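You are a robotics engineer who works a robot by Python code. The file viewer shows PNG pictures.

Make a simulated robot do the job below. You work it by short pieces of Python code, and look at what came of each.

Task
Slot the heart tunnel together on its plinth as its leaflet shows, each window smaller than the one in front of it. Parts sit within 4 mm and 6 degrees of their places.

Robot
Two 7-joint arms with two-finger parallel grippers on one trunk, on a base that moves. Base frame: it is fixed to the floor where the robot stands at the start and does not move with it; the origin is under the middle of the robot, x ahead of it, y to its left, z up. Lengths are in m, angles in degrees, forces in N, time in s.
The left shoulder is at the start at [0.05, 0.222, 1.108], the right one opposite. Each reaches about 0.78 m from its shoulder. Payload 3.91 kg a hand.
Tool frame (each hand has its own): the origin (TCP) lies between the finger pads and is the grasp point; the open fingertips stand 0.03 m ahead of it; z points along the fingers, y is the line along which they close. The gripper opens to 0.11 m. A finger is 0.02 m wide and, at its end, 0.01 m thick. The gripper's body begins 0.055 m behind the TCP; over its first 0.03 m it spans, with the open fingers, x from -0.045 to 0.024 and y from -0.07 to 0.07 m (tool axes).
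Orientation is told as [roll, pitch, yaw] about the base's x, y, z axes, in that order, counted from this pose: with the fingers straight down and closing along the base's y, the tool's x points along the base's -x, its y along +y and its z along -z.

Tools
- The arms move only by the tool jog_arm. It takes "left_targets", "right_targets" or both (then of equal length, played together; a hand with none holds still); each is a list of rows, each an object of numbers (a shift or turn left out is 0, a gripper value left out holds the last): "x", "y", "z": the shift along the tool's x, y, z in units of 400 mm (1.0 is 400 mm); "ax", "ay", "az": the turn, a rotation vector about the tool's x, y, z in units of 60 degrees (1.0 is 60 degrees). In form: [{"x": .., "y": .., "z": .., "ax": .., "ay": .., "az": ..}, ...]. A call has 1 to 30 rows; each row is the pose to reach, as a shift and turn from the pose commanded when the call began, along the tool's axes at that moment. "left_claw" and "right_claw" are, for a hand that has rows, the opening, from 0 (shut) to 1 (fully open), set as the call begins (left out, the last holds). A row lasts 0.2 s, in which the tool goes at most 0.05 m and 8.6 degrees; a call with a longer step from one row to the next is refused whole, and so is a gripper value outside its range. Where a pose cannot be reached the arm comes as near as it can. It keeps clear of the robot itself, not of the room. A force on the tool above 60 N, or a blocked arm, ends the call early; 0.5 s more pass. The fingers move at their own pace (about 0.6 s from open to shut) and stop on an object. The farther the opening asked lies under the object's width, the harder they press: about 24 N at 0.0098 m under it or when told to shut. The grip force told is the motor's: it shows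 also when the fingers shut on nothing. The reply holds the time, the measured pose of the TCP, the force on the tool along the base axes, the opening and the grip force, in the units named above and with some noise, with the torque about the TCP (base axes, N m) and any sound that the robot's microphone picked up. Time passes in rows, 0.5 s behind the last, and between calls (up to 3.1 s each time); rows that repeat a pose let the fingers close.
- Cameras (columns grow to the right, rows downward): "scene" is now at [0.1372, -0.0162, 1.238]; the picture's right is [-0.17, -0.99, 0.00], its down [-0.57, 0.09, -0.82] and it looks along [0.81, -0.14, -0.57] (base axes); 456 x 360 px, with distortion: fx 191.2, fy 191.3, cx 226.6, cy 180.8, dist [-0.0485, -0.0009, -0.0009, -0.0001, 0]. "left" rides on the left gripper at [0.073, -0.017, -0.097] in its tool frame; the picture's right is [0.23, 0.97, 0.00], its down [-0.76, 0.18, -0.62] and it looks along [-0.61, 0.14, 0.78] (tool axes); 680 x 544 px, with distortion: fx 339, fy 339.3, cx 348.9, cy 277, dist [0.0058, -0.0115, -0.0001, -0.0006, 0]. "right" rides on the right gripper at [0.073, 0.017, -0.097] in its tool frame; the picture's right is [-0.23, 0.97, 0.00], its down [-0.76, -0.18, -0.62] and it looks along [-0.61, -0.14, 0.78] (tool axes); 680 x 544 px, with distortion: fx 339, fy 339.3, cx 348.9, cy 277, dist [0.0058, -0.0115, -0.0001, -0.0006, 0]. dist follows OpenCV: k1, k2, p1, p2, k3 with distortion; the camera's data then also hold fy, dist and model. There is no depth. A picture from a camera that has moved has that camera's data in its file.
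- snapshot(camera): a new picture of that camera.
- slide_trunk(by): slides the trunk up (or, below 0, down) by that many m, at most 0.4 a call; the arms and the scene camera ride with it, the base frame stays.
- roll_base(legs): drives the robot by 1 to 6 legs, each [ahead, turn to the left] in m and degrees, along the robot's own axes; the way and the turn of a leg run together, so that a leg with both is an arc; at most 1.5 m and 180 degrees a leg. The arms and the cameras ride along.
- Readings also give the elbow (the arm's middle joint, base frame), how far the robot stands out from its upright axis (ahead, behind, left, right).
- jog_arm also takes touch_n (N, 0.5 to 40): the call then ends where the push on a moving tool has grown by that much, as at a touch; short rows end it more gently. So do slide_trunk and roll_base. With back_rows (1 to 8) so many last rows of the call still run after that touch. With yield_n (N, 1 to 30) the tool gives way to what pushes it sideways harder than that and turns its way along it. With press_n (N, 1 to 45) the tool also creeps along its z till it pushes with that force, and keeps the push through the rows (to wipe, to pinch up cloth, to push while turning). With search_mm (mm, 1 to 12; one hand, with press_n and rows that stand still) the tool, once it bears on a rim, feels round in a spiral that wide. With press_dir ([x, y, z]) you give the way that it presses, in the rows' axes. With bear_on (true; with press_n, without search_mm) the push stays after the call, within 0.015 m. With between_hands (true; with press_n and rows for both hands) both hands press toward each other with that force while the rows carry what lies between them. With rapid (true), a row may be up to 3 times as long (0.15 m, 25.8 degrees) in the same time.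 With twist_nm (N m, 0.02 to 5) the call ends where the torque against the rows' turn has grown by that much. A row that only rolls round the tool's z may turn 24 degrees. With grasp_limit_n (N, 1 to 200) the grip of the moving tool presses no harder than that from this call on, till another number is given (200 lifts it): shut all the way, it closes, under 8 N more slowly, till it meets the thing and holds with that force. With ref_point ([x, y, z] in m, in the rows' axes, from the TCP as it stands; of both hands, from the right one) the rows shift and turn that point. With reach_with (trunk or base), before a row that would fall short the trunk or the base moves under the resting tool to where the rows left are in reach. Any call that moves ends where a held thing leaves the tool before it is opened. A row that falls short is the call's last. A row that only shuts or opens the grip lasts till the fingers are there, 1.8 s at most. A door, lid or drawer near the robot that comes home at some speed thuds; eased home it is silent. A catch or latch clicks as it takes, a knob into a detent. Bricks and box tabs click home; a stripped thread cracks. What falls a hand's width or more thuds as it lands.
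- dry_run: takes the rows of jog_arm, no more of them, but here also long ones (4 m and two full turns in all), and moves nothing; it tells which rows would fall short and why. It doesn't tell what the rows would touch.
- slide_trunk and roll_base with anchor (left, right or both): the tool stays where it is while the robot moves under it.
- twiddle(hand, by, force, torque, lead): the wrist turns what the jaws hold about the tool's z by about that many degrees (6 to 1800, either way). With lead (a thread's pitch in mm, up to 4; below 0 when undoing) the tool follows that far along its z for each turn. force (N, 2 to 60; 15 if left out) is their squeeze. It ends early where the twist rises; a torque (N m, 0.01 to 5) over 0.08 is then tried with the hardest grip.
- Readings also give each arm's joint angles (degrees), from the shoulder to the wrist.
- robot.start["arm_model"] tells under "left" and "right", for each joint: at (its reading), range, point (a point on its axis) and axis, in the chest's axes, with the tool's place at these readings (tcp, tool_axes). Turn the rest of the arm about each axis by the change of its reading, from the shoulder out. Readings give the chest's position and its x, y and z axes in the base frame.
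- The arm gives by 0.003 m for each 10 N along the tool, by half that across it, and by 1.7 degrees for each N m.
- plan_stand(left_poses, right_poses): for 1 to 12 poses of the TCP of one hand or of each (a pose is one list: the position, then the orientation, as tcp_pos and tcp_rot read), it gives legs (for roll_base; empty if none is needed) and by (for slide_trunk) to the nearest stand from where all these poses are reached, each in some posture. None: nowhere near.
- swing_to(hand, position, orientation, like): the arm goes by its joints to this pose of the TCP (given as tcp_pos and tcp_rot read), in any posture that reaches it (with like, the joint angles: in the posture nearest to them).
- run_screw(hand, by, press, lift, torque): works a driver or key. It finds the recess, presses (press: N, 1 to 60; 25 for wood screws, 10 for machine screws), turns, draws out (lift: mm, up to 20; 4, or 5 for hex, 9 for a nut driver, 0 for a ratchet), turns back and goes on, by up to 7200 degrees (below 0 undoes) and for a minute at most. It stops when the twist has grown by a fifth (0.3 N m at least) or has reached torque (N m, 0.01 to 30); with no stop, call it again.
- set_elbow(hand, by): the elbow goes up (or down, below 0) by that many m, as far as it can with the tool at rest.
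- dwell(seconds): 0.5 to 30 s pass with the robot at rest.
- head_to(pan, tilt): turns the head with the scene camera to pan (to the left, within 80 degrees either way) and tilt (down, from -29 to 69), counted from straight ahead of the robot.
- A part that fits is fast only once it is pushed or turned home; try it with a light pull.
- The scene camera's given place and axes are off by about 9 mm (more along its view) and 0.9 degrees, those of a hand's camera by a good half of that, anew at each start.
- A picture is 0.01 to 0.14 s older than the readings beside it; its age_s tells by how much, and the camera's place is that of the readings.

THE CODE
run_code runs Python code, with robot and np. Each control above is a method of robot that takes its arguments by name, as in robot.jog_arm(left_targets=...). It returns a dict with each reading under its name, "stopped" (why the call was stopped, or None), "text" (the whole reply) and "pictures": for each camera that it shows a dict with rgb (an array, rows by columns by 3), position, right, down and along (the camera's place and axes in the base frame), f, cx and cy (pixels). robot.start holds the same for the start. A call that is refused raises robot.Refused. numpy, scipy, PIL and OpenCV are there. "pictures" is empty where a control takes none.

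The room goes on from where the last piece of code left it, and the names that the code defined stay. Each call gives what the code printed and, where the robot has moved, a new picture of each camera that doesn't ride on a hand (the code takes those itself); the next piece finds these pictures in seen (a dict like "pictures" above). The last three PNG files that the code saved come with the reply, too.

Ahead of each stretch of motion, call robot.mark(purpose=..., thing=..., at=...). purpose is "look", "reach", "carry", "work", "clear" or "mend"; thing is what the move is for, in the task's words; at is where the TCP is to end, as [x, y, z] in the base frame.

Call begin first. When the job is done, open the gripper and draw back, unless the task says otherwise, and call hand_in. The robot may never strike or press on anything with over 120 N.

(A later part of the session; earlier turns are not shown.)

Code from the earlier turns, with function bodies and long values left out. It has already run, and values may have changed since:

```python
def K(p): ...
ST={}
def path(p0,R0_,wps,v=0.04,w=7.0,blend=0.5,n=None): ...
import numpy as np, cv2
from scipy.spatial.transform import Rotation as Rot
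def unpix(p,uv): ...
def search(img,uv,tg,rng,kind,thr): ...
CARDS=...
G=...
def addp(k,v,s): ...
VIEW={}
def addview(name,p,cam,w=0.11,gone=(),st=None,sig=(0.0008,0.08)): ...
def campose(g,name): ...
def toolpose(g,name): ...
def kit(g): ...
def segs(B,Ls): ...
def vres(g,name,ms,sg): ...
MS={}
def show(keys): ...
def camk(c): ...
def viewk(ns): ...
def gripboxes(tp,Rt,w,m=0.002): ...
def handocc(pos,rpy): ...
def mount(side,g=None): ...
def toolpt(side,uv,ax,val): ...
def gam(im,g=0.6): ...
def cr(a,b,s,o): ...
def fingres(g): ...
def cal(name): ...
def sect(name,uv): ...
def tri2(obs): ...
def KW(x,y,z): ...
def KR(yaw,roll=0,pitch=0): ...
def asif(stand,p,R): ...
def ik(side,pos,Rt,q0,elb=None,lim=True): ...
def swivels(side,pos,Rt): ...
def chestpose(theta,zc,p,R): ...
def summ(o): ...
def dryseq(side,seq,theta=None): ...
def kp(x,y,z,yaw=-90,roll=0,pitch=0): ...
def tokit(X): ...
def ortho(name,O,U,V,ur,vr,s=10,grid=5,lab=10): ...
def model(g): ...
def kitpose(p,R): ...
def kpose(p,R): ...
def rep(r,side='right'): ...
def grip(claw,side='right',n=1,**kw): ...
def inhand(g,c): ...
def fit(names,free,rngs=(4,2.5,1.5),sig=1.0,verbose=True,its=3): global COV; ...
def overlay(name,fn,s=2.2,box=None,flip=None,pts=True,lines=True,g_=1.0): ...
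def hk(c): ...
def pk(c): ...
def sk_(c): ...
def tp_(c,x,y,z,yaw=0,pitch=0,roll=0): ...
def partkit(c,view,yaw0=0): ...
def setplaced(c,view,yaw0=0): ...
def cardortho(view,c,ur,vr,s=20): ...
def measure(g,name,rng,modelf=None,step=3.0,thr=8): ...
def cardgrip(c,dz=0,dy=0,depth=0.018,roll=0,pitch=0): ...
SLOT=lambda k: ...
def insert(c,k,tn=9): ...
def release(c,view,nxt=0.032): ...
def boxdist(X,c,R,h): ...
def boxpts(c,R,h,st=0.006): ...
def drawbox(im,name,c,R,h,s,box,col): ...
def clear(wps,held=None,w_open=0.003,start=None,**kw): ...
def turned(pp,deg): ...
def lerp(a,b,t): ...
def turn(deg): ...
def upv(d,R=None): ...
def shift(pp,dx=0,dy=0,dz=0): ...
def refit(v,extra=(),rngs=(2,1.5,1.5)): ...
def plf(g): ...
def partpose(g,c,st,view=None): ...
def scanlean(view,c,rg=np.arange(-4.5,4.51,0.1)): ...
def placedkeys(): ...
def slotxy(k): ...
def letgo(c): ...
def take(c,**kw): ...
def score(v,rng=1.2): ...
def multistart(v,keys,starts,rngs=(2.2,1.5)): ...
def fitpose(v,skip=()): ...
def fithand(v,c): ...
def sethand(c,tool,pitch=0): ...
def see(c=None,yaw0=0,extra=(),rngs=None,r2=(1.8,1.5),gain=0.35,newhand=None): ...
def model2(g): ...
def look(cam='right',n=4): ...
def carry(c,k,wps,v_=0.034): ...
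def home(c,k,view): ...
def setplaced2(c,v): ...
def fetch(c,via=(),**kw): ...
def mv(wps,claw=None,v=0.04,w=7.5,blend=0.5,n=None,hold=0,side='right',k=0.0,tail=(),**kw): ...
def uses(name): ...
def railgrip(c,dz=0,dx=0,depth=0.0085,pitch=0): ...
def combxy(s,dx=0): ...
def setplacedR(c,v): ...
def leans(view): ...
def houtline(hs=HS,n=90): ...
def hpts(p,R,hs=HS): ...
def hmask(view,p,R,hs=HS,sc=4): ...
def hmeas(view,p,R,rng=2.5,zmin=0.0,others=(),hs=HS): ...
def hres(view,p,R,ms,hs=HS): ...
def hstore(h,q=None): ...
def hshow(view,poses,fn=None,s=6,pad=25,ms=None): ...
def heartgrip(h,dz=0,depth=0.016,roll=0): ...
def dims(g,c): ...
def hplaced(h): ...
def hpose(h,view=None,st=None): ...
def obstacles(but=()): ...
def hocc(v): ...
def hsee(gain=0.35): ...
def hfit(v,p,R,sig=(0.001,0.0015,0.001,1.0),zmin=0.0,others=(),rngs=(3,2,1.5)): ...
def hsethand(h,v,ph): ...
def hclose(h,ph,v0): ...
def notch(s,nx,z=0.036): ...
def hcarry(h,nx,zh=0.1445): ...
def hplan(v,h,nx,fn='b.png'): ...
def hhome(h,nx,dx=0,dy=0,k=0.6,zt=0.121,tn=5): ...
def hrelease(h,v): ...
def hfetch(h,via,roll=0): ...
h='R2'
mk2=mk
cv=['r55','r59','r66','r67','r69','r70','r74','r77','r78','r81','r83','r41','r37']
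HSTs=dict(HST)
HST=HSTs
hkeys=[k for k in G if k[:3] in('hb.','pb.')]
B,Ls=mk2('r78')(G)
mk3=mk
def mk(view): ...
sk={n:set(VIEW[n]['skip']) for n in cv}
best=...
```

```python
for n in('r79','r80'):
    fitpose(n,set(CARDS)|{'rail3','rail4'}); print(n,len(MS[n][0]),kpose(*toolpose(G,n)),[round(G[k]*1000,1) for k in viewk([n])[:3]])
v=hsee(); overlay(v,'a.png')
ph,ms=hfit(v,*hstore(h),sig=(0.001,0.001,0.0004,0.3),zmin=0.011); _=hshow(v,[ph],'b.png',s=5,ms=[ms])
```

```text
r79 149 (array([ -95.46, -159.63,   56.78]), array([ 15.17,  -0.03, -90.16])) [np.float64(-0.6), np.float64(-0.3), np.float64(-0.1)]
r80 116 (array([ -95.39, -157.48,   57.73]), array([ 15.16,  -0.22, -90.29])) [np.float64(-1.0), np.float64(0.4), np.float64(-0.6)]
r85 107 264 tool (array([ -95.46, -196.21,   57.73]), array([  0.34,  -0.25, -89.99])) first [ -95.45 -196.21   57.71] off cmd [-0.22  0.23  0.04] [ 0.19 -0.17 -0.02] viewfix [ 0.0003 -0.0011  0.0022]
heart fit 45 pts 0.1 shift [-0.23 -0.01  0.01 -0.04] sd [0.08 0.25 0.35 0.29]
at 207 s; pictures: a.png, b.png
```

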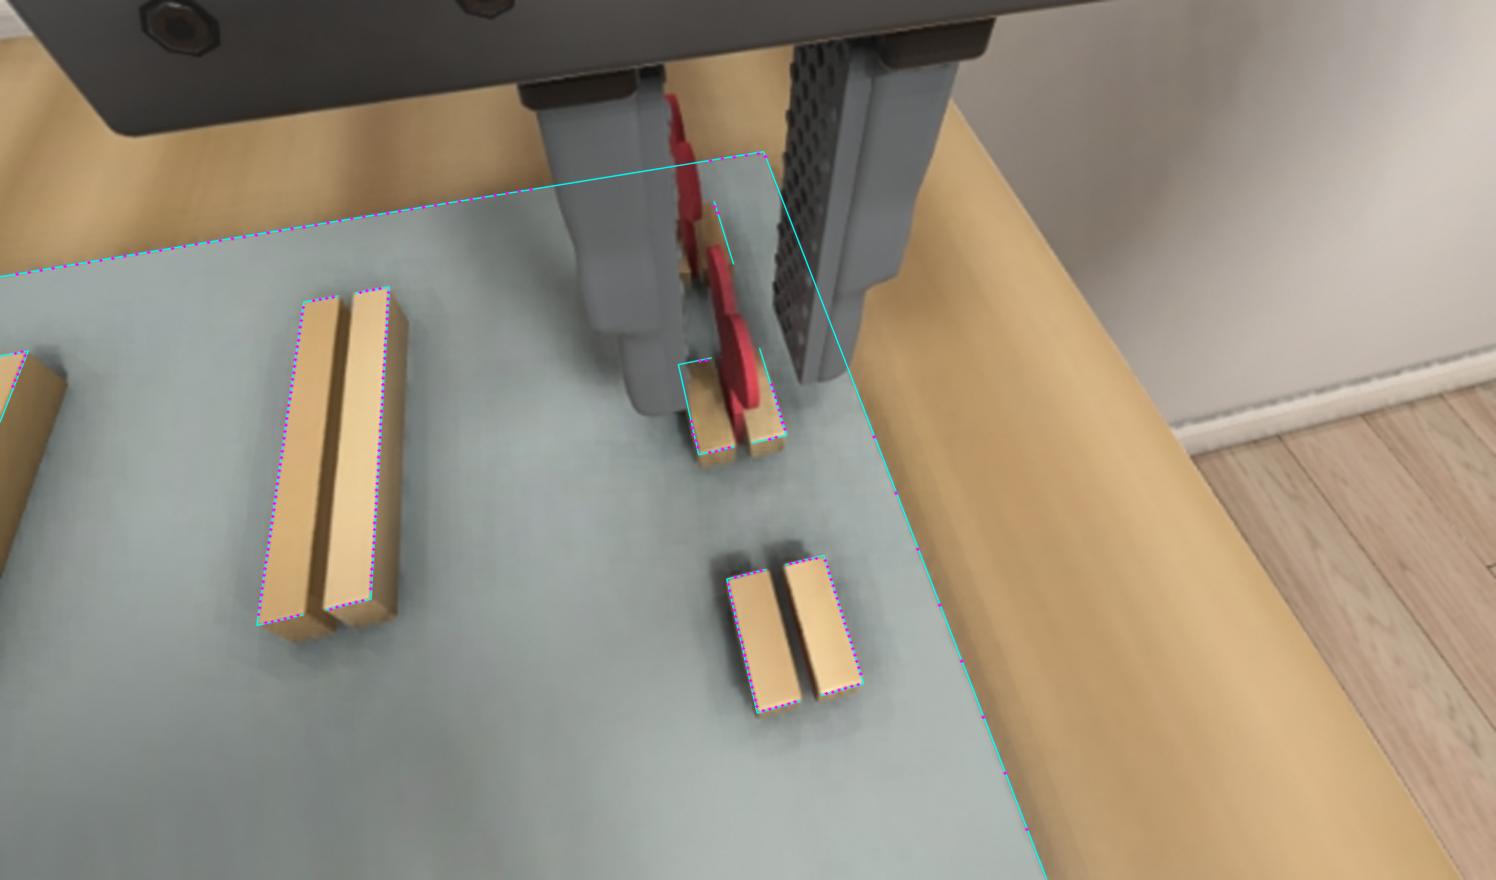

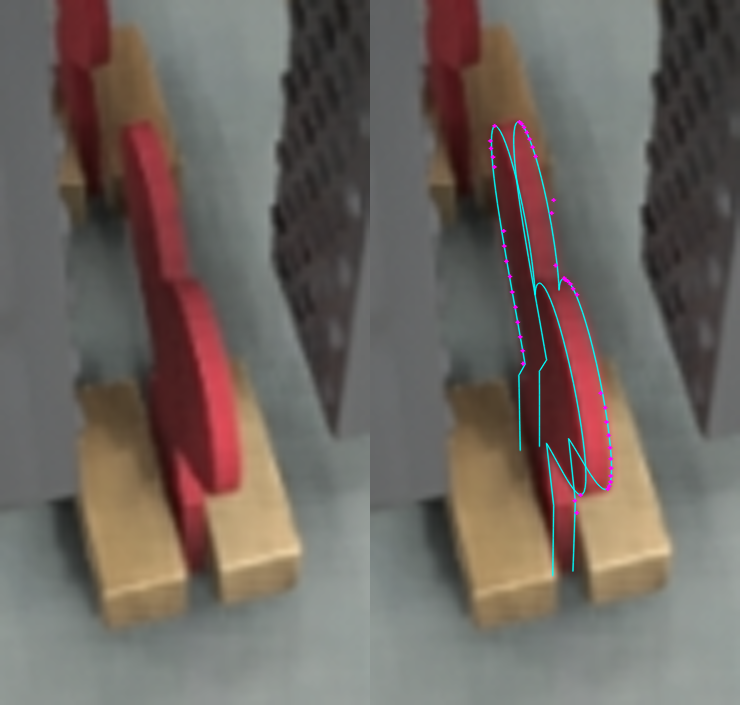

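```python
v=hclose(h,ph,v)
wps=hcarry(h,0.0)
r=mv(wps,v=0.03,blend=0.45,hold=1)
v=hsee(); p2,ms=hfit(v,*hpose(h,v),sig=(0.0003,0.0007,0.0004,0.5)); _=hshow(v,[p2],'a.png',s=6,ms=[ms],pad=30); im0=hplan(v,h,0.0,'c.png')
```

```text
R2 in hand [-1.39 -0.09 57.71] [-0.38  0.25 -0.01]
t 207.3 stop None kit [ -96.17 -195.99   58.48] [  0.3   -0.2  -89.91] F [0.9 0.4 0.6] T [-0.   -0.04 -0.02] w 0.0013 g 24.3 q [39.6, 116.3, -100.5, 121.9, -104.5, 30.9, -44.0] elb [-0.21 -0.29  0.5 ] chest 1.2382
r86 75 259 tool (array([ -95.23, -196.25,   57.85]), array([  0.33,  -0.29, -89.99])) first [ -95.22 -196.26   57.83] off cmd [0.08 0.1  0.15] [ 0.12 -0.16 -0.01] viewfix [ 0.0003 -0.0011  0.0021]
heart fit 9 pts 0.2 shift [-0.02  0.12 -0.03  0.02] sd [0.14 0.29 0.47 0.2 ]
R2 in hand [-1.26 -0.32 57.75] [-0.36  0.   -0.  ]
11 rows; near: {'part-rail3': (3.9, 10), 'part-R3': (13.3, 0), 'part-green': (15.7, 10), 'part-yellow': (16.3, 10), 'fing-R3': (21.3, 0), 'part-orange': (24.9, 8)}
t 209.9 stop None kit [  1.16 -48.38 201.58] [  0.2    0.3  -90.21] F [-0.2  0.4  0.6] T [-0.01  0.02 -0.01] w 0.0013 g 23.7 q [40.4, 104.4, -51.5, 124.0, -86.1, 75.5, -32.4] elb [-0.16 -0.27  0.46] chest 1.2357
r87 287 2055 tool (array([  2.95, -48.83, 201.38]), array([  0.22,   0.29, -90.04])) first [  2.59 -49.58 201.35] off cmd [ 1.91  0.99 -0.87] [-0.15  0.29 -0.18] viewfix [0.0006 0.0008 0.0004]
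rail3.px=0.31(0.14)  rail4.px=0.01(0.58)
tops {'green': 0.21, 'pink': -0.27, 'purple': 0.68, 'orange': 0.06, 'blue': 0.27, 'yellow': 0.07, 'white': 0.04, 'red': -0.25, 'teal': 0.26}
heart fit 14 pts 0.26 shift [-0.46  0.22  0.07 -0.26] sd [0.14 0.27 0.39 0.54]
heart bottom from notch [1.8  0.84 3.  ] z 143.64 angles [-0.14  0.29 -0.03]
at 210 s; pictures: scene, b.png, a.png, c.png
```

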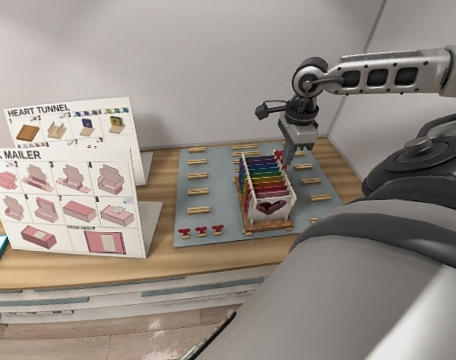

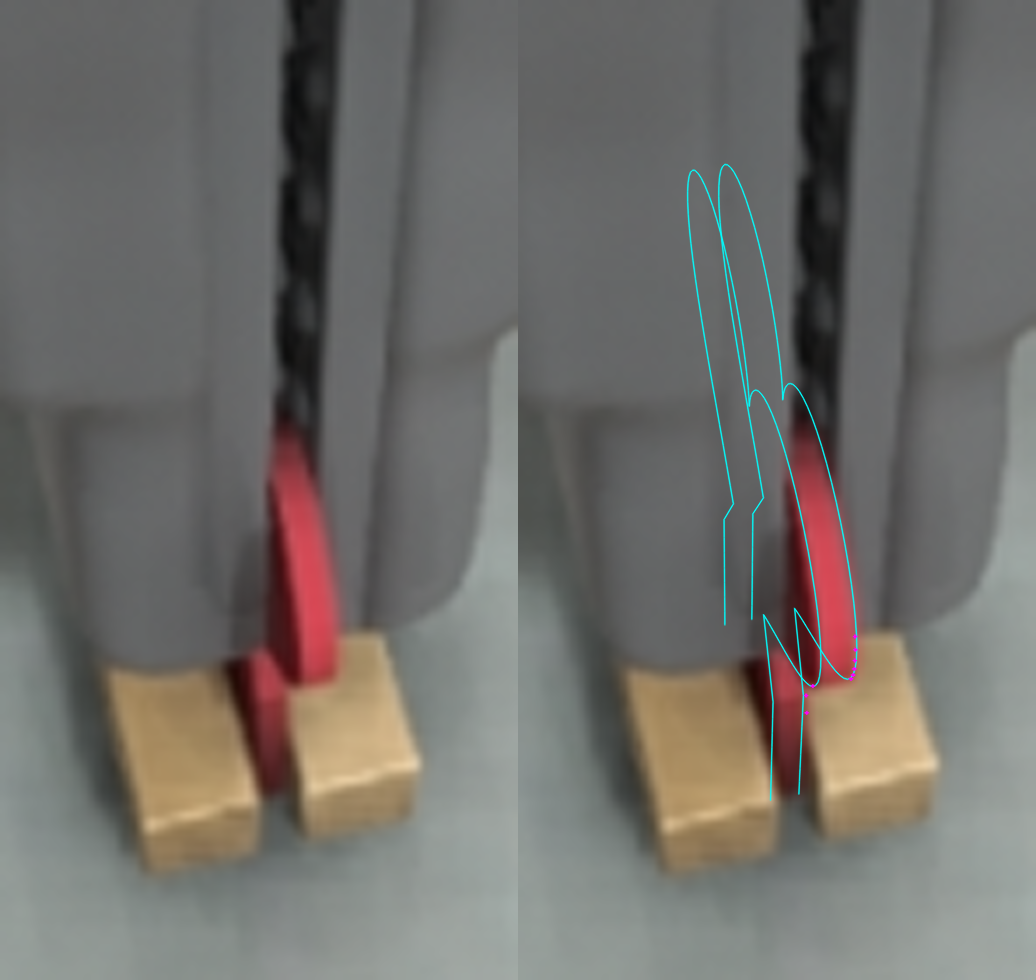

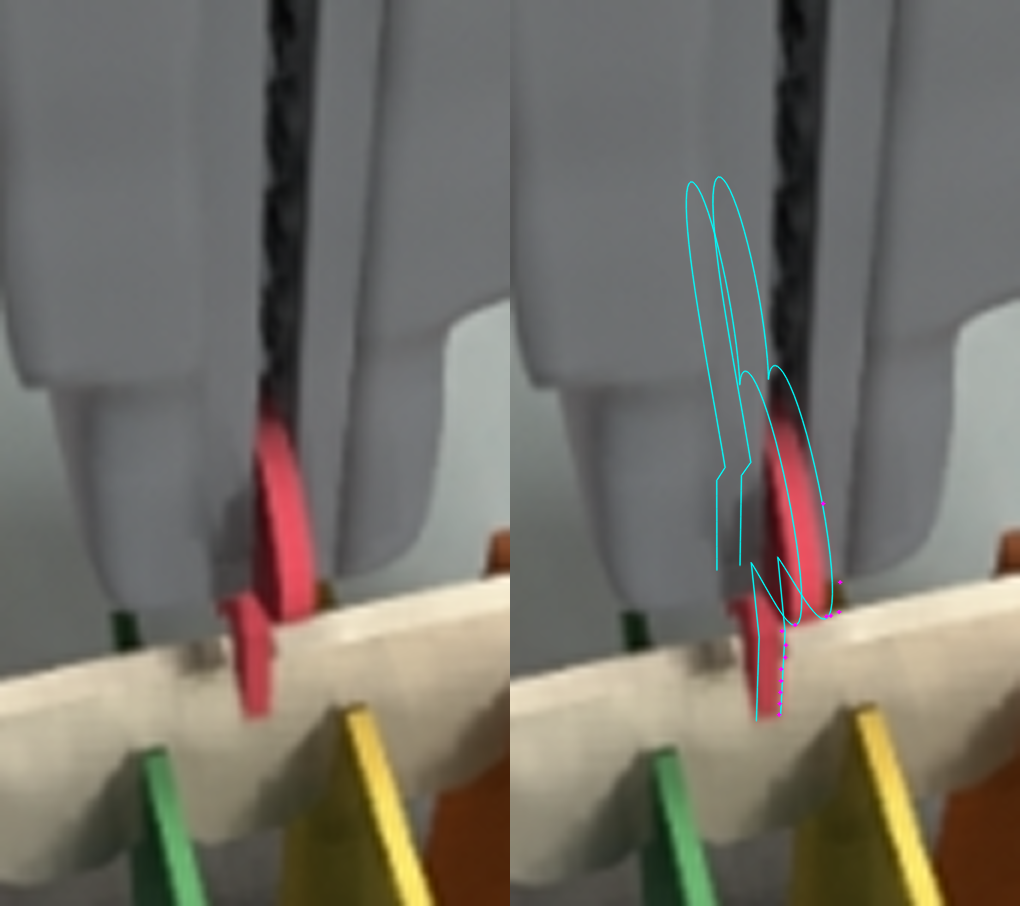

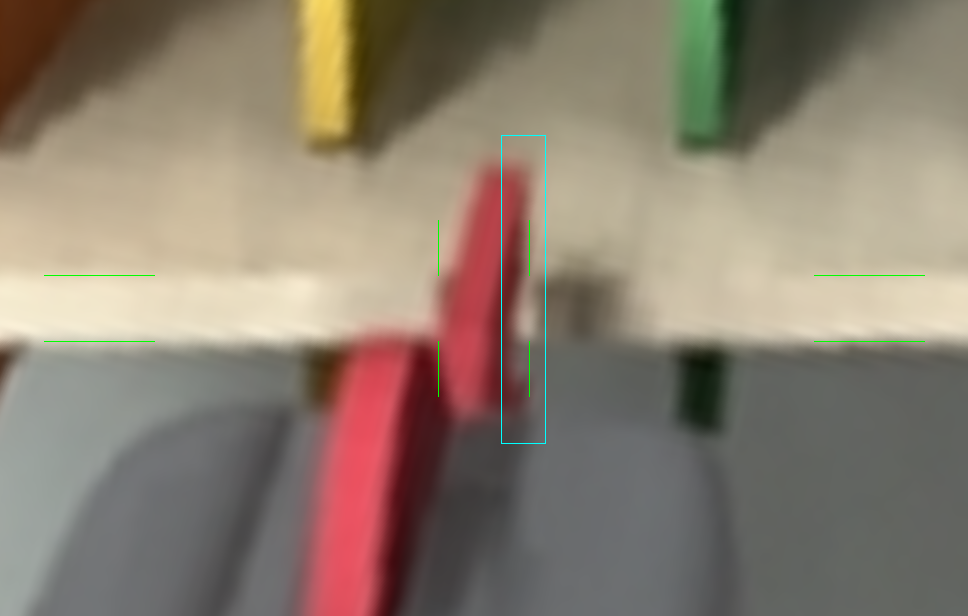

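```python
addp(h+'.hy',-0.00077,0.0003)
r=hhome(h,0.0,dx=0.00015)
v=hsee(); im1=hplan(v,h,0.0,None); _=hshow(v,[hpose(h,v)],'a.png',s=5,pad=30)
```

```text
t 211.9 stop stopped in row 7 (right hand): the force on the tool changed by as much as was asked; the commanded pose now lies on the row's line, as far along as the tool got kit [  0.94 -51.07 183.68] [  0.1   -0.2  -90.11] F [ 0.5 -0.6  0.8] T [-0.03 -0.01  0.  ] w 0.0013 g 24.1 q [38.8, 104.2, -53.8, 124.5, -88.8, 72.0, -31.5] elb [-0.16 -0.27  0.46] chest 1.2356
    ["stopped in row 7 (right hand): the force on the tool changed by as much as was asked; the commanded pose now lies on the row's line, as far along as the tool got"]
r88 293 2130 tool (array([  0.56, -49.88, 183.62]), array([  0.14,  -0.22, -89.97])) first [  0.69 -50.06 183.87] off cmd [-0.19  0.29 -0.46] [-0.28 -0.11 -0.19] viewfix [-0.0011  0.0001 -0.0005]
rail3.px=0.07(0.14)  rail4.px=-0.81(0.59)
tops {'green': 0.04, 'pink': -0.27, 'purple': 0.42, 'orange': -0.0, 'blue': 0.06, 'yellow': -0.07, 'white': 0.08, 'grey': 0.14, 'red': -0.3, 'teal': 0.07}
heart bottom from notch [ -0.28  -0.29 -14.76] z 125.87 angles [-0.22 -0.22  0.03]
at 212 s; pictures: scene, a.png
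```

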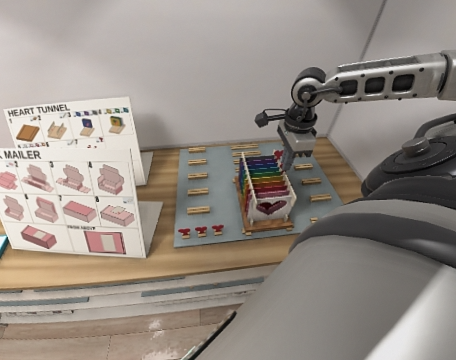

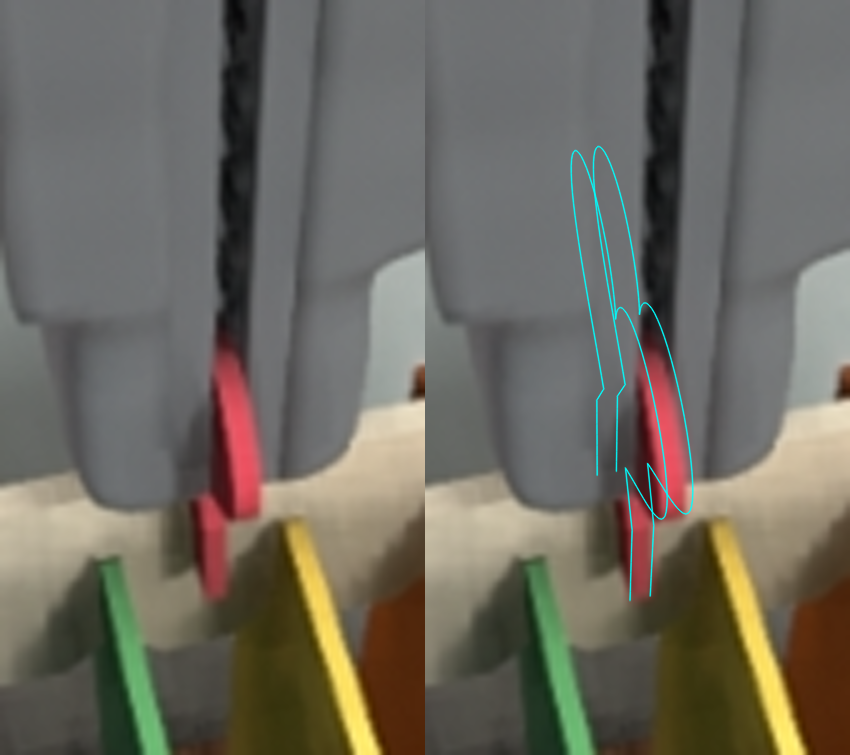

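```python
hrelease('R2',v)
va=hsee(); p2,ms=hfit(va,*hpose('R2'),sig=(0.001,0.001,0.001,2),zmin=0.0); _=hshow(va,[p2],'a.png',s=5,ms=[ms],pad=30); print(tokit(p2[0])*1000)
h='R3'; v,ph=hfetch(h,[kp(-0.03,-0.135,0.205)])
```

```text
t 212.5 stop None kit [  1.04 -51.07 183.68] [  0.1   -0.2  -90.11] F [-0.5  0.1  0. ] T [ 0.01  0.03 -0.03] w 0.0098 g 0.1 q [38.8, 104.2, -53.8, 124.5, -88.8, 72.0, -31.5] elb [-0.16 -0.27  0.46] chest 1.2357
t 213.4 stop None kit [ -0.74 -50.49 216.38] [  0.2   -0.1  -89.91] F [ 0.2 -0.2  0.6] T [0.01 0.01 0.01] w 0.0098 g 0.0 q [41.1, 106.3, -49.8, 125.2, -84.3, 76.7, -32.5] elb [-0.17 -0.28  0.47] chest 1.2357
r89 361 2020 tool (array([ -0.23, -50.12, 216.16]), array([  0.16,  -0.29, -89.95])) first [ -0.26 -50.25 216.18] off cmd [-0.91 -0.05  0.25] [-0.16 -0.14 -0.11] viewfix [ 0.0003 -0.0006  0.0005]
rail3.px=0.18(0.12)  rail4.px=-0.78(0.64)
tops {'green': 0.13, 'pink': -0.07, 'purple': 0.41, 'orange': 0.12, 'blue': 0.08, 'yellow': 0.04, 'white': 0.26, 'red': -0.1, 'teal': 0.16}
heart fit 44 pts 0.1 shift [ 0.13  0.24 -0.46  0.78] sd [0.14 0.48 0.93 0.9 ]
[  0.1467 -50.2828 125.4055]
11 rows; near: {'fing-R3': (8.3, 9), 'fing-R2': (11.6, 1)}
t 215.9 stop None kit [ -93.62 -243.26   58.48] [ -0.1    0.2  -89.91] F [ 0.   0.4 -0.3] T [-0.01  0.01  0.  ] w 0.0198 g 0.0 q [44.9, 119.3, -106.2, 114.8, -91.8, 30.6, -62.4] elb [-0.23 -0.29  0.5 ] chest 1.2365
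r90 257 258 tool (array([ -92.81, -243.65,   58.83]), array([ -0.  ,   0.17, -89.99])) first [ -92.81 -243.65   58.83] off cmd [1.91 0.82 0.03] [-0.    0.17  0.01] viewfix [-0.0001 -0.      0.0003]
heart fit 68 pts 0.1 shift [-0.24  0.4  -0.1  -0.  ] sd [0.09 0.27 0.39 0.28]
at 216 s; pictures: scene, a.png, b.png
```

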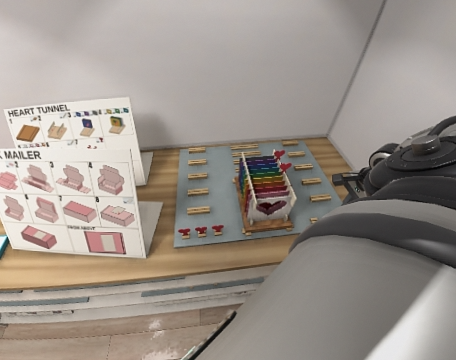

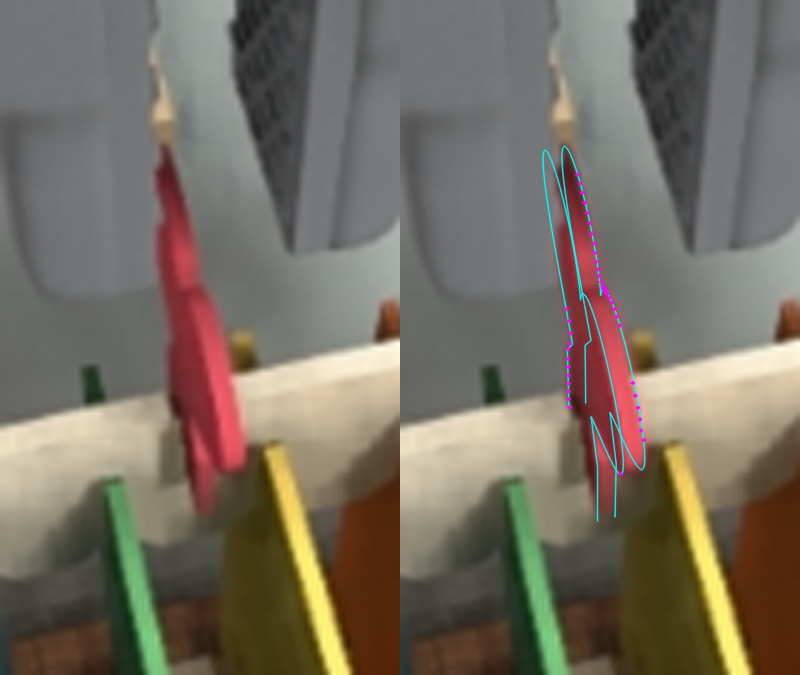

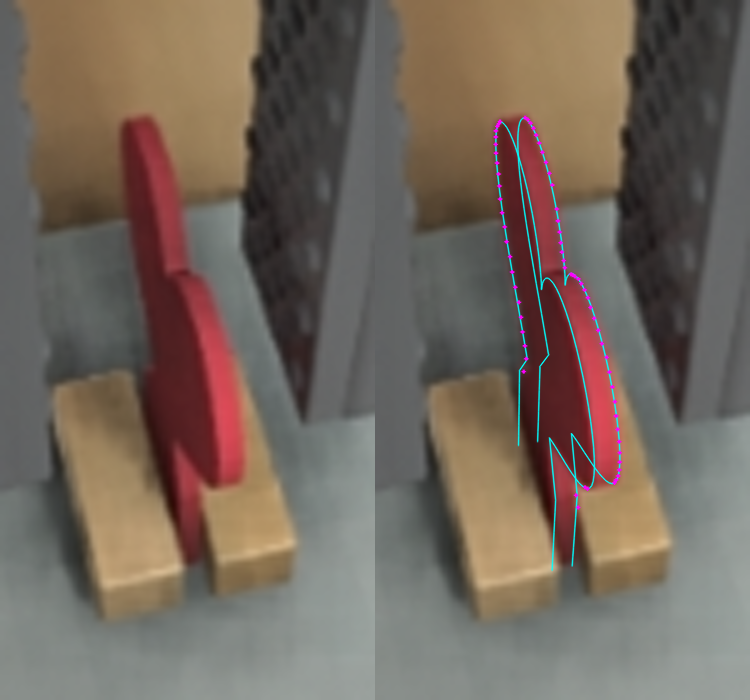

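```python
def hclose(h,ph,v0,roll=0):
    tp,Rt=toolpose(G,v0); off=(Rt.T@(ph[0]+ph[1]@np.array([0,0,.035])-tp))[1]+0.0003
    hsethand(h,v0,ph)
    if abs(off)>0.0008: r=mv([(tp+Rt[:,1]*off,Rt)],claw=0.0,n=1,hold=2,k=0.7)
    else: r=grip(0.0)
    if ST['right_grip_force']<15: grip(0.0)
    assert 0.0005<ST['right_gripper_width']<0.003
    HST[h]='held'; addp(h+'.hy',-0.0003,0.0005); addp(h+'.hry',0,.3); addp(h+'.hrz',0,.3)
    v=hsee(); tp,Rt=toolpose(G,v); addp(h+'.hz',(Rt.T@(ph[0]-tp))[2],0.0005); addp(h+'.hx',(Rt.T@(ph[0]-tp))[0],0.0005)
    p2,ms=hfit(v,*hpose(h,v),sig=(0.0003,0.0007,0.0004,0.2),zmin=0.011); hsethand(h,v,p2); hshow(v,[p2],'b.png',s=4,ms=[ms]); return v
v=hclose(h,ph,v); addp(h+'.hy',-0.00055,0.0003)
wps=hcarry(h,-0.054)
r=mv(wps,v=0.03,blend=0.45,hold=1)
v=hsee(); p2,ms=hfit(v,*hpose(h,v),sig=(0.0003,0.0007,0.0004,0.5)); _=hshow(v,[p2],'a.png',s=6,ms=[ms],pad=30); im0=hplan(v,h,-0.054,'c.png')
```

```text
R3 in hand [-0.42 -2.28 58.94] [ 0.   -0.17 -0.01]
t 216.6 stop None kit [ -94.82 -243.2    58.28] [ -0.1    0.2  -89.91] F [0.7 0.5 0.1] T [ 0.01 -0.01  0.01] w 0.0011 g 24.0 q [44.7, 119.6, -106.4, 115.2, -92.2, 30.4, -62.1] elb [-0.23 -0.3   0.5 ] chest 1.2365
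r91 254 255 tool (array([ -94.93, -243.68,   59.01]), array([  0.06,   0.2 , -89.99])) first [ -94.93 -243.68   59.01] off cmd [0.84 0.34 0.19] [0.06 0.11 0.  ] viewfix [ 0.0005  0.     -0.    ]
heart fit 10 pts 0.1 shift [ 0.06 -0.11 -0.01  0.01] sd [0.12 0.25 0.38 0.2 ]
R3 in hand [-0.57 -0.24 59.12] [0.01 0.   0.  ]
11 rows; near: {'part-rail3': (3.8, 10), 'part-pink': (16.2, 10), 'part-red': (16.2, 10)}
t 219.2 stop None kit [-51.79 -50.36 205.58] [ -0.1    0.3  -90.11] F [-0.2  0.7  0.1] T [ 0.01 -0.01  0.04] w 0.0011 g 23.9 q [38.1, 114.0, -52.9, 136.2, -85.1, 68.5, -27.5] elb [-0.19 -0.28  0.5 ] chest 1.2351
r92 326 1772 tool (array([-52.24, -50.79, 204.01]), array([ -0.16,   0.23, -89.94])) first [-52.05 -50.85 204.51] off cmd [ 0.48 -0.61  0.39] [-0.15  0.23 -0.09] viewfix [-0.0013 -0.0001 -0.0014]
rail3.px=0.23(0.14)  rail4.px=0.20(1.20)
tops {'green': 0.24, 'pink': 0.1, 'purple': 0.73, 'orange': 0.13, 'blue': 0.19, 'yellow': 0.21, 'white': 0.18, 'red': 0.09, 'teal': 0.19}
heart fit 13 pts 0.13 shift [ 0.2   0.02 -0.04 -0.12] sd [0.13 0.29 0.38 0.48]
heart bottom from notch [ 0.51 -0.76  4.18] z 144.9 angles [-0.15  0.23  0.06]
at 219 s; pictures: scene, b.png, a.png, c.png
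```

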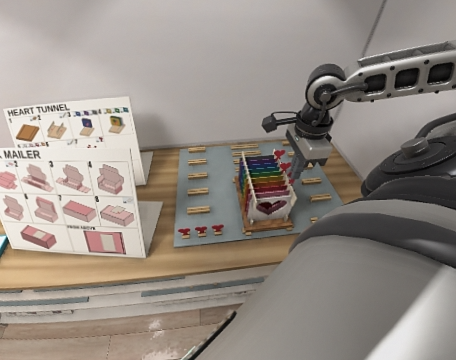

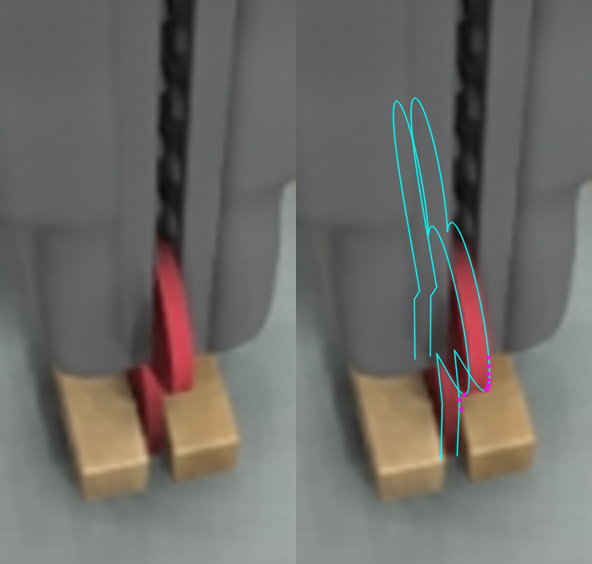

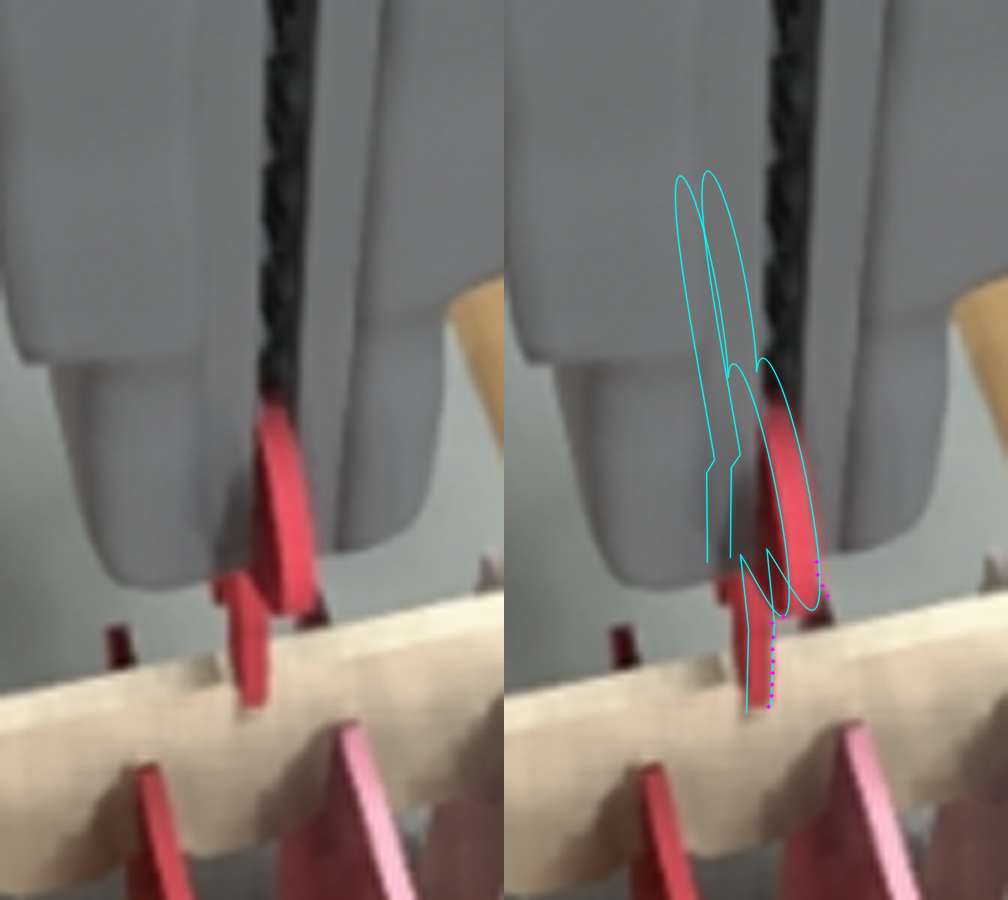

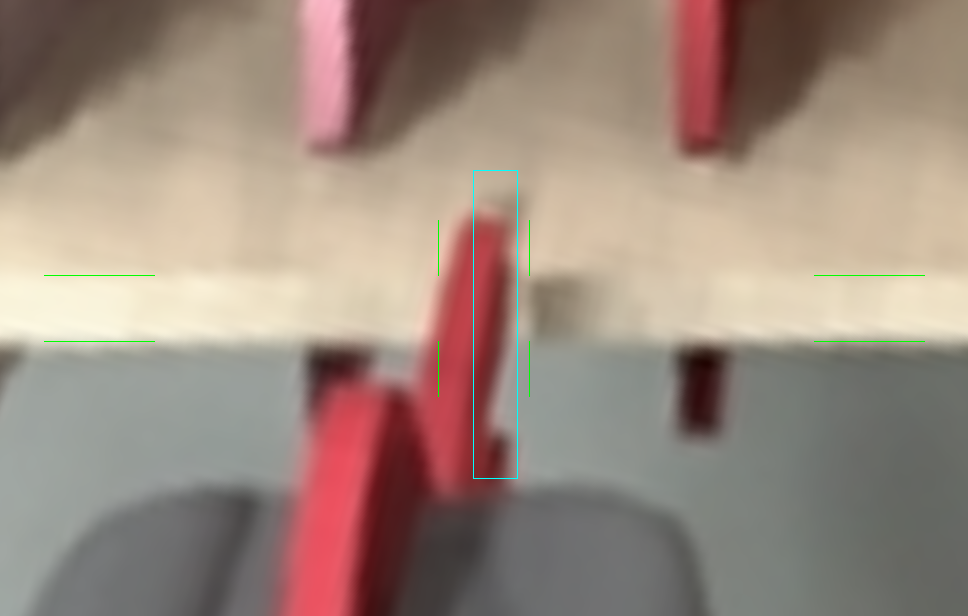

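```python
r=hhome(h,-0.054,dx=0.00005)
v=hsee(); im1=hplan(v,h,-0.054,None); _=hshow(v,[hpose(h,v)],'a.png',s=5,pad=30)
```

```text
t 221.3 stop stopped in row 8 (right hand): the force on the tool changed by as much as was asked; the commanded pose now lies on the row's line, as far along as the tool got kit [-54.83 -51.23 184.08] [  0.3   -0.3  -89.91] F [ 0.   0.6 -0.4] T [-0.01  0.02  0.02] w 0.0011 g 24.0 q [36.5, 112.9, -56.0, 136.6, -89.5, 64.7, -25.8] elb [-0.19 -0.28  0.5 ] chest 1.235
    ["stopped in row 8 (right hand): the force on the tool changed by as much as was asked; the commanded pose now lies on the row's line, as far along as the tool got"]
r93 282 1756 tool (array([-53.84, -50.5 , 184.67]), array([  0.3 ,  -0.28, -89.87])) first [-53.95 -50.25 184.86] off cmd [-0.74 -0.57  0.72] [ 0.25 -0.19 -0.05] viewfix [ 0.0003 -0.0009 -0.0003]
rail3.px=0.05(0.14)  rail4.px=0.20(1.20)
tops {'green': 0.22, 'pink': -0.02, 'purple': 0.74, 'orange': 0.1, 'blue': 0.22, 'yellow': 0.19, 'white': -0.01, 'red': 0.03, 'teal': 0.15}
heart bottom from notch [ -0.37   0.01 -15.17] z 125.55 angles [ 0.31 -0.28  0.13]
at 221 s; pictures: scene, a.png
```

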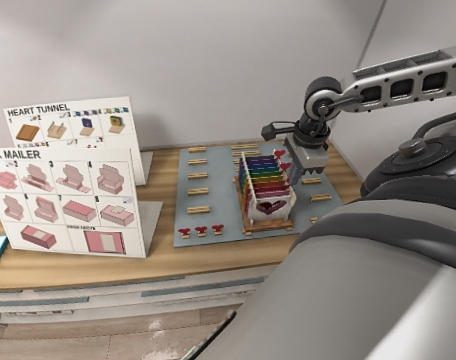

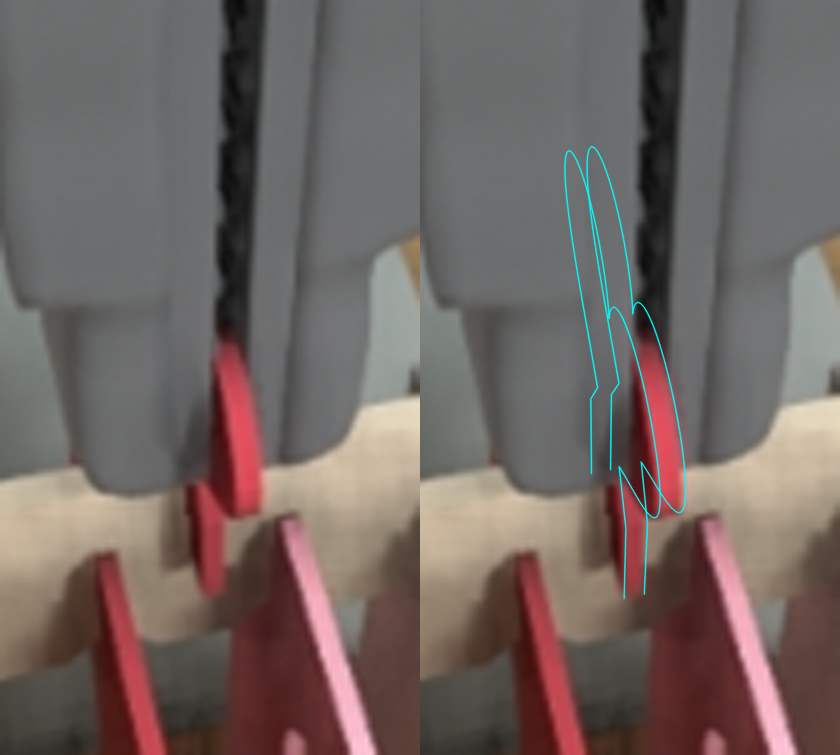

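```python
am=robot.start['arm_model']['right']
def afk(q,st=None):
    st=st or ST; C=np.array(st['chest axes']).T; o=np.array(st['chest position']); R=np.eye(3); t=np.zeros(3); Pj=[];Aj=[]
    for i in range(7):
        p=R@np.array(am['point'][i])+t; a=R@np.array(am['axis'][i]); a/=np.linalg.norm(a); Pj.append(o+C@p); Aj.append(C@a)
        Ri=Rot.from_rotvec(a*np.radians(q[i]-am['at'][i])).as_matrix(); R=Ri@R; t=Ri@(t-p)+p
    return o+C@(R@np.array(am['tcp'])+t),C@R@np.array(am['tool_axes']).T,np.array(Pj),np.array(Aj)
def asim(q,poses,st=None,W=np.ones(7)):
    q=np.array(q,float); out=[]; p0,R0,_,_=afk(q,st)
    for p1,R1 in poses:
        for t in np.linspace(0.125,1,8):
            pt,Rt=lerp((p0,R0),(p1,R1),t)
            for it in range(2):
                p,R,Pj,Aj=afk(q,st); J=np.vstack([np.cross(Aj,p-Pj).T,Aj.T]); e=np.r_[pt-p,Rot.from_matrix(Rt@R.T).as_rotvec()]
                q+=np.degrees((J*W).T@np.linalg.solve((J*W)@J.T+1e-6*np.eye(6),e))
        p0,R0=p1,R1; out.append(q.copy())
    return out
def replay(a,b,via):
    sa,sb=VIEW[a]['st'],VIEW[b]['st']; qb=sb['right_joint angles']; end=afk(qb,sb)[:2]
    q=asim(sa['right_joint angles'],via+[end],sa)[-1]; print(a,b,'pred',q.round(0),tokit(afk(q,sa)[2][3]).round(2),'real',qb,tokit(np.array(sb['right_elbow'])).round(2))
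print(tokit(afk(ST['right_joint angles'])[0]),[tokit(p).round(3).tolist() for p in afk(ST['right_joint angles'])[2]])
replay('r53','r55',[kp(-.044,0,.177),kp(0.02,0.13,0.185),kp(.061,.205,.168)])
replay('r56','r57',[kp(.05,.2,.19),kp(-0.05,0.16,0.195),kp(-.076,.03,.195)])
replay('r58','r59',[kp(-.062,0,.177),kp(0.02,-0.135,0.185),kp(.061,-.205,.168)])
replay('r63','r64',[kp(0.13,0,0.185),kp(.245,0,.1)])
replay('r89','r90',[kp(-0.03,-0.135,0.205),kp(-.095,-.244,.1)])
replay('r91','r92',[kp(-.095,-.244,.09),kp(-.078,-.16,.17),kp(-.06,-.092,.21)])
for n in VIEW:
    if n[0]=='r' and 'st' in VIEW[n] and VIEW[n]['st'] and int(n[1:])in(21,24,32,33,35,37,39,41,43,45,48,50,52,55): s=VIEW[n]['st']; print(n,np.round(tokit(np.array(s['right_tcp_pos'])),3),s['right_joint angles'],tokit(np.array(s['right_elbow'])).round(2))
```

```text
[-0.0548 -0.05    0.1849] [[-0.342, 0.035, 0.408], [-0.305, -0.018, 0.408], [-0.276, -0.097, 0.436], [-0.188, -0.278, 0.496], [-0.133, -0.211, 0.457], [-0.056, -0.051, 0.375], [-0.056, -0.051, 0.32]]
r53 r55 pred [  48.   37.  -45.   90. -123.  104.  -21.] [-0.05 -0.05  0.26] real [56.3, 41.9, -58.7, 89.7, -114.3, 96.5, -16.7] [-0.04 -0.06  0.29]
r56 r57 pred [  35.   95.  -53.  137. -100.   75.  -12.] [-0.14 -0.27  0.43] real [41.3, 94.8, -59.0, 136.5, -100.6, 75.2, -12.5] [-0.14 -0.27  0.42]
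r58 r59 pred [ 42. 105. -74.  95. -80.  58. -67.] [-0.17 -0.28  0.46] real [41.1, 105.3, -73.3, 95.3, -79.6, 58.4, -67.3] [-0.17 -0.29  0.46]
r63 r64 pred [  60.   43.  -51.   31. -116.   80.  -73.] [-0.03 -0.07  0.31] real [59.9, 42.6, -50.8, 30.9, -116.3, 80.1, -73.1] [-0.03 -0.07  0.3 ]
r89 r90 pred [  45.  119. -106.  115.  -91.   31.  -63.] [-0.23 -0.29  0.5 ] real [44.9, 119.3, -106.2, 114.8, -91.8, 30.6, -62.4] [-0.23 -0.29  0.5 ]
r91 r92 pred [ 40. 113. -55. 136. -86.  69. -27.] [-0.19 -0.28  0.5 ] real [38.1, 114.0, -52.9, 136.2, -85.1, 68.5, -27.5] [-0.19 -0.28  0.5 ]
r21 [0.139 0.204 0.121] [74.0, 36.9, -80.9, 65.3, -101.4, 84.1, -29.6] [-0.02 -0.03  0.34]
r24 [0.062 0.    0.151] [68.7, 79.5, -79.9, 106.4, -96.6, 80.6, -31.4] [-0.1  -0.23  0.39]
r32 [ 0.281 -0.195  0.123] [64.7, 84.5, -103.4, 32.3, -84.5, 67.6, -82.2] [ 0.   -0.08  0.39]
r33 [ 0.283 -0.193  0.122] [64.6, 83.6, -103.3, 30.8, -84.1, 67.7, -82.8] [ 0.   -0.08  0.39]
r35 [0.027 0.015 0.153] [40.4, 106.6, -69.3, 125.7, -101.0, 85.0, -10.3] [-0.04 -0.15  0.47]
r37 [-0.015  0.203  0.122] [43.0, 81.9, -62.3, 124.7, -105.8, 78.2, 8.4] [ 0.01 -0.08  0.38]
r39 [ 0.009 -0.002  0.151] [50.2, 125.4, -86.6, 129.7, -91.3, 53.2, -29.5] [-0.12 -0.19  0.52]
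r41 [-0.016 -0.207  0.121] [51.3, 139.4, -115.1, 109.6, -68.5, 35.2, -83.1] [-0.19 -0.21  0.54]
r43 [-0.009 -0.     0.152] [3.4, 134.6, -66.3, 133.6, -77.9, 20.5, -30.4] [-0.08 -0.08  0.61]
r45 [0.217 0.204 0.124] [-64.0, 124.6, 17.8, 66.8, -49.9, 54.0, -46.6] [0.03 0.05 0.47]
r48 [-0.029 -0.001  0.157] [-17.5, 113.3, -10.6, 129.1, -89.7, 53.4, -16.2] [-0.11 -0.22  0.52]
r50 [ 0.214 -0.207  0.12 ] [41.4, 65.0, -23.0, 42.2, -118.0, 89.7, -90.5] [-0.07 -0.18  0.32]
r52 [-0.045 -0.001  0.156] [15.5, 95.1, -32.8, 132.8, -98.3, 74.2, -14.5] [-0.13 -0.26  0.43]
r55 [0.061 0.205 0.124] [56.3, 41.9, -58.7, 89.7, -114.3, 96.5, -16.7] [-0.04 -0.06  0.29]
at 221 s; pictures: none, as the robot has not moved
```

```python
def armclear(q0,poses,extra={}):
    qs=asim(q0,poses); O=obstacles(); O.update(extra); best=(9,)
    for i,q in enumerate(qs):
        Pj=afk(q)[2]; X=np.vstack([Pj[1]+(Pj[3]-Pj[1])*np.linspace(.3,1,10)[:,None],Pj[3]+(Pj[5]-Pj[3])*np.linspace(0,1,15)[:,None]])
        for n,b in O.items():
            d=boxdist(X,*b).min()-0.065
            if d<best[0]: best=(round(float(d),3),n,i)
    print('arm clearance',best,'end q',qs[-1].round(0),'elbow',tokit(afk(qs[-1])[2][3]).round(3),'min/max q2',round(min(q[1] for q in qs)),round(max(q[1] for q in qs)),'q4max',round(max(q[3] for q in qs))); return qs[-1]
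ex={'R3':(KW(-.054,-.051,.148),kit(G)[1],np.array([.001,.017,.0225]))}
q=ST['right_joint angles']; cur=upv(0.032); q=asim(q,[cur])[-1]
for hh,nx,roll in(('L1',.054,0),('L2',0,0),('L3',-.054,15)):
    via=[kp(-0.062,0.085,0.212)] if hh=='L1' else [kp(cur_x*0.6-0.03,0.135,0.205,roll=roll/2)]
    wps=via+[heartgrip(hh,0.04,roll=roll),heartgrip(hh,0,roll=roll)]; ps=path(*cur,wps,0.034,8,0.6,None); print(hh); q=armclear(q,ps,ex)
    clear(wps,w_open=0.02,start=cur,v=0.034,w=8,blend=0.6)
    end=kp(nx,.051,.215,roll=roll); ps=path(*wps[-1],[heartgrip(hh,0.03,roll=roll),kp(-.095+0.4*(nx+.095),.13,.17,roll=roll),kp(nx,.09,.212,roll=roll),end],0.034,8,0.6,None); q=armclear(q,ps,ex); cur=end; cur_x=nx
```

```text
L1
arm clearance (0.019, 'R3', 10) end q [  31.   52.  -58.  123. -127.   93.    5.] elbow [-0.086 -0.139  0.246] min/max q2 52 111 q4max 138
11 rows; near: {'fing-L1': (8.5, 9), 'fing-L2': (21.7, 9)}
arm clearance (0.024, 'R3', 0) end q [ 46.  72. -39. 111. -99. 102. -24.] elbow [-0.077 -0.2    0.348] min/max q2 52 72 q4max 127
L2
arm clearance (0.0, 'R3', 10) end q [  37.   43.  -60.  117. -127.   96.    7.] elbow [-0.078 -0.091  0.23 ] min/max q2 43 70 q4max 121
11 rows; near: {'fing-L2': (8.1, 9), 'fing-L1': (21.2, 9), 'fing-L3': (21.7, 9)}
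arm clearance (0.004, 'R3', 0) end q [ 42.  78. -38. 123. -95.  99. -14.] elbow [-0.091 -0.22   0.363] min/max q2 43 78 q4max 127
L3
arm clearance (-0.001, 'R3', 10) end q [  33.   43.  -57.  118. -131.   81.    5.] elbow [-0.088 -0.101  0.222] min/max q2 43 75 q4max 126
11 rows; near: {'fing-L3': (8.2, 9), 'fing-L2': (16.3, 10), 'cam-mailer': (21.8, 10)}
arm clearance (0.001, 'R3', 0) end q [ 32. 101. -39. 137. -84.  64. -16.] elbow [-0.146 -0.266  0.454] min/max q2 44 101 q4max 137
at 221 s; pictures: none, as the robot has not moved
```

```python
def anull(q,dz):
    q=np.array(q,float); p0,R0,Pj,_=afk(q); z1=Pj[3][2]+dz
    for it in range(400):
        p,R,Pj,Aj=afk(q)
        if Pj[3][2]>=z1: break
        J=np.vstack([np.cross(Aj,p-Pj).T,Aj.T]); n=np.linalg.svd(J)[2][-1]; dzn=(np.cross(Aj[:3],Pj[3]-Pj[:3]).T@n[:3])[2]
        q+=np.degrees(n*np.sign(dzn)*0.01+np.linalg.pinv(J)@np.r_[p0-p,Rot.from_matrix(R0@R.T).as_rotvec()])
    return q
for dz in(0.05,0.08):
    q=ST['right_joint angles']; cur=upv(0.032); q=anull(asim(q,[cur])[-1],dz); print('raise',dz,q.round(0),tokit(afk(q)[2][3]).round(2))
    for hh,nx,roll in(('L1',.054,0),('L2',0,0),('L3',-.054,15)):
        via=[kp(-0.058,0.085,0.212)] if hh=='L1' else [kp(cur_x*0.6-0.03,0.135,0.205,roll=roll/2)]
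        wps=via+[heartgrip(hh,0.04,roll=roll),heartgrip(hh,0,roll=roll)]; ps=path(*cur,wps,0.034,8,0.6,None); q=armclear(q,ps,ex)
        end=kp(nx,.051,.215,roll=roll); ps=path(*wps[-1],[heartgrip(hh,0.03,roll=roll),kp(-.095+0.4*(nx+.095),.13,.17,roll=roll),kp(nx,.09,.212,roll=roll),end],0.034,8,0.6,None); q=armclear(q,ps,ex); cur=end; cur_x=nx
print(ST['trunk travel left (down, up)'])
```

```text
raise 0.05 [ 22. 123. -42. 137. -78.  58. -31.] [-0.2  -0.25  0.55]
arm clearance (0.08, 'rail4', 10) end q [ -72.  144.   30.  123. -107.   42.   32.] elbow [-0.013 -0.019  0.468] min/max q2 104 144 q4max 137
arm clearance (0.092, 'rail4', 0) end q [-36. 114.  23. 111. -76.  69. -25.] elbow [-0.078 -0.187  0.502] min/max q2 114 143 q4max 127
arm clearance (0.094, 'mailer', 10) end q [-73. 154.  33. 117. -98.  39.  31.] elbow [-0.019  0.032  0.473] min/max q2 117 154 q4max 121
arm clearance (0.097, 'mailer', 0) end q [-26. 113.  15. 123. -79.  68. -16.] elbow [-0.093 -0.202  0.507] min/max q2 113 153 q4max 127
arm clearance (0.102, 'mailer', 10) end q [ -77.  148.   37.  118. -118.   32.   42.] elbow [-0.011  0.007  0.451] min/max q2 115 148 q4max 126
arm clearance (0.105, 'mailer', 0) end q [  8. 113. -22. 137. -78.  50. -19.] elbow [-0.145 -0.243  0.52 ] min/max q2 110 148 q4max 137
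raise 0.08 [ 14. 129. -38. 137. -74.  51. -33.] [-0.19 -0.23  0.58]
arm clearance (0.08, 'rail4', 10) end q [ -68.  151.   23.  123. -106.   34.   36.] elbow [-0.021  0.012  0.492] min/max q2 123 151 q4max 137
arm clearance (0.092, 'rail4', 0) end q [-31. 121.  13. 111. -70.  62. -27.] elbow [-0.081 -0.169  0.535] min/max q2 121 151 q4max 127
arm clearance (0.094, 'mailer', 10) end q [-68. 162.  25. 117. -95.  30.  33.] elbow [-0.034  0.066  0.499] min/max q2 123 162 q4max 121
arm clearance (0.097, 'mailer', 0) end q [-22. 124.   5. 123. -72.  57. -19.] elbow [-0.099 -0.175  0.555] min/max q2 124 161 q4max 127
arm clearance (0.102, 'mailer', 10) end q [ -73.  153.   31.  118. -119.   27.   48.] elbow [-0.017  0.029  0.47 ] min/max q2 125 153 q4max 126
arm clearance (0.105, 'mailer', 0) end q [ -1. 125. -19. 137. -69.  38. -24.] elbow [-0.146 -0.21   0.572] min/max q2 125 153 q4max 137
[-0.477, 0.005]
at 221 s; pictures: none, as the robot has not moved
```

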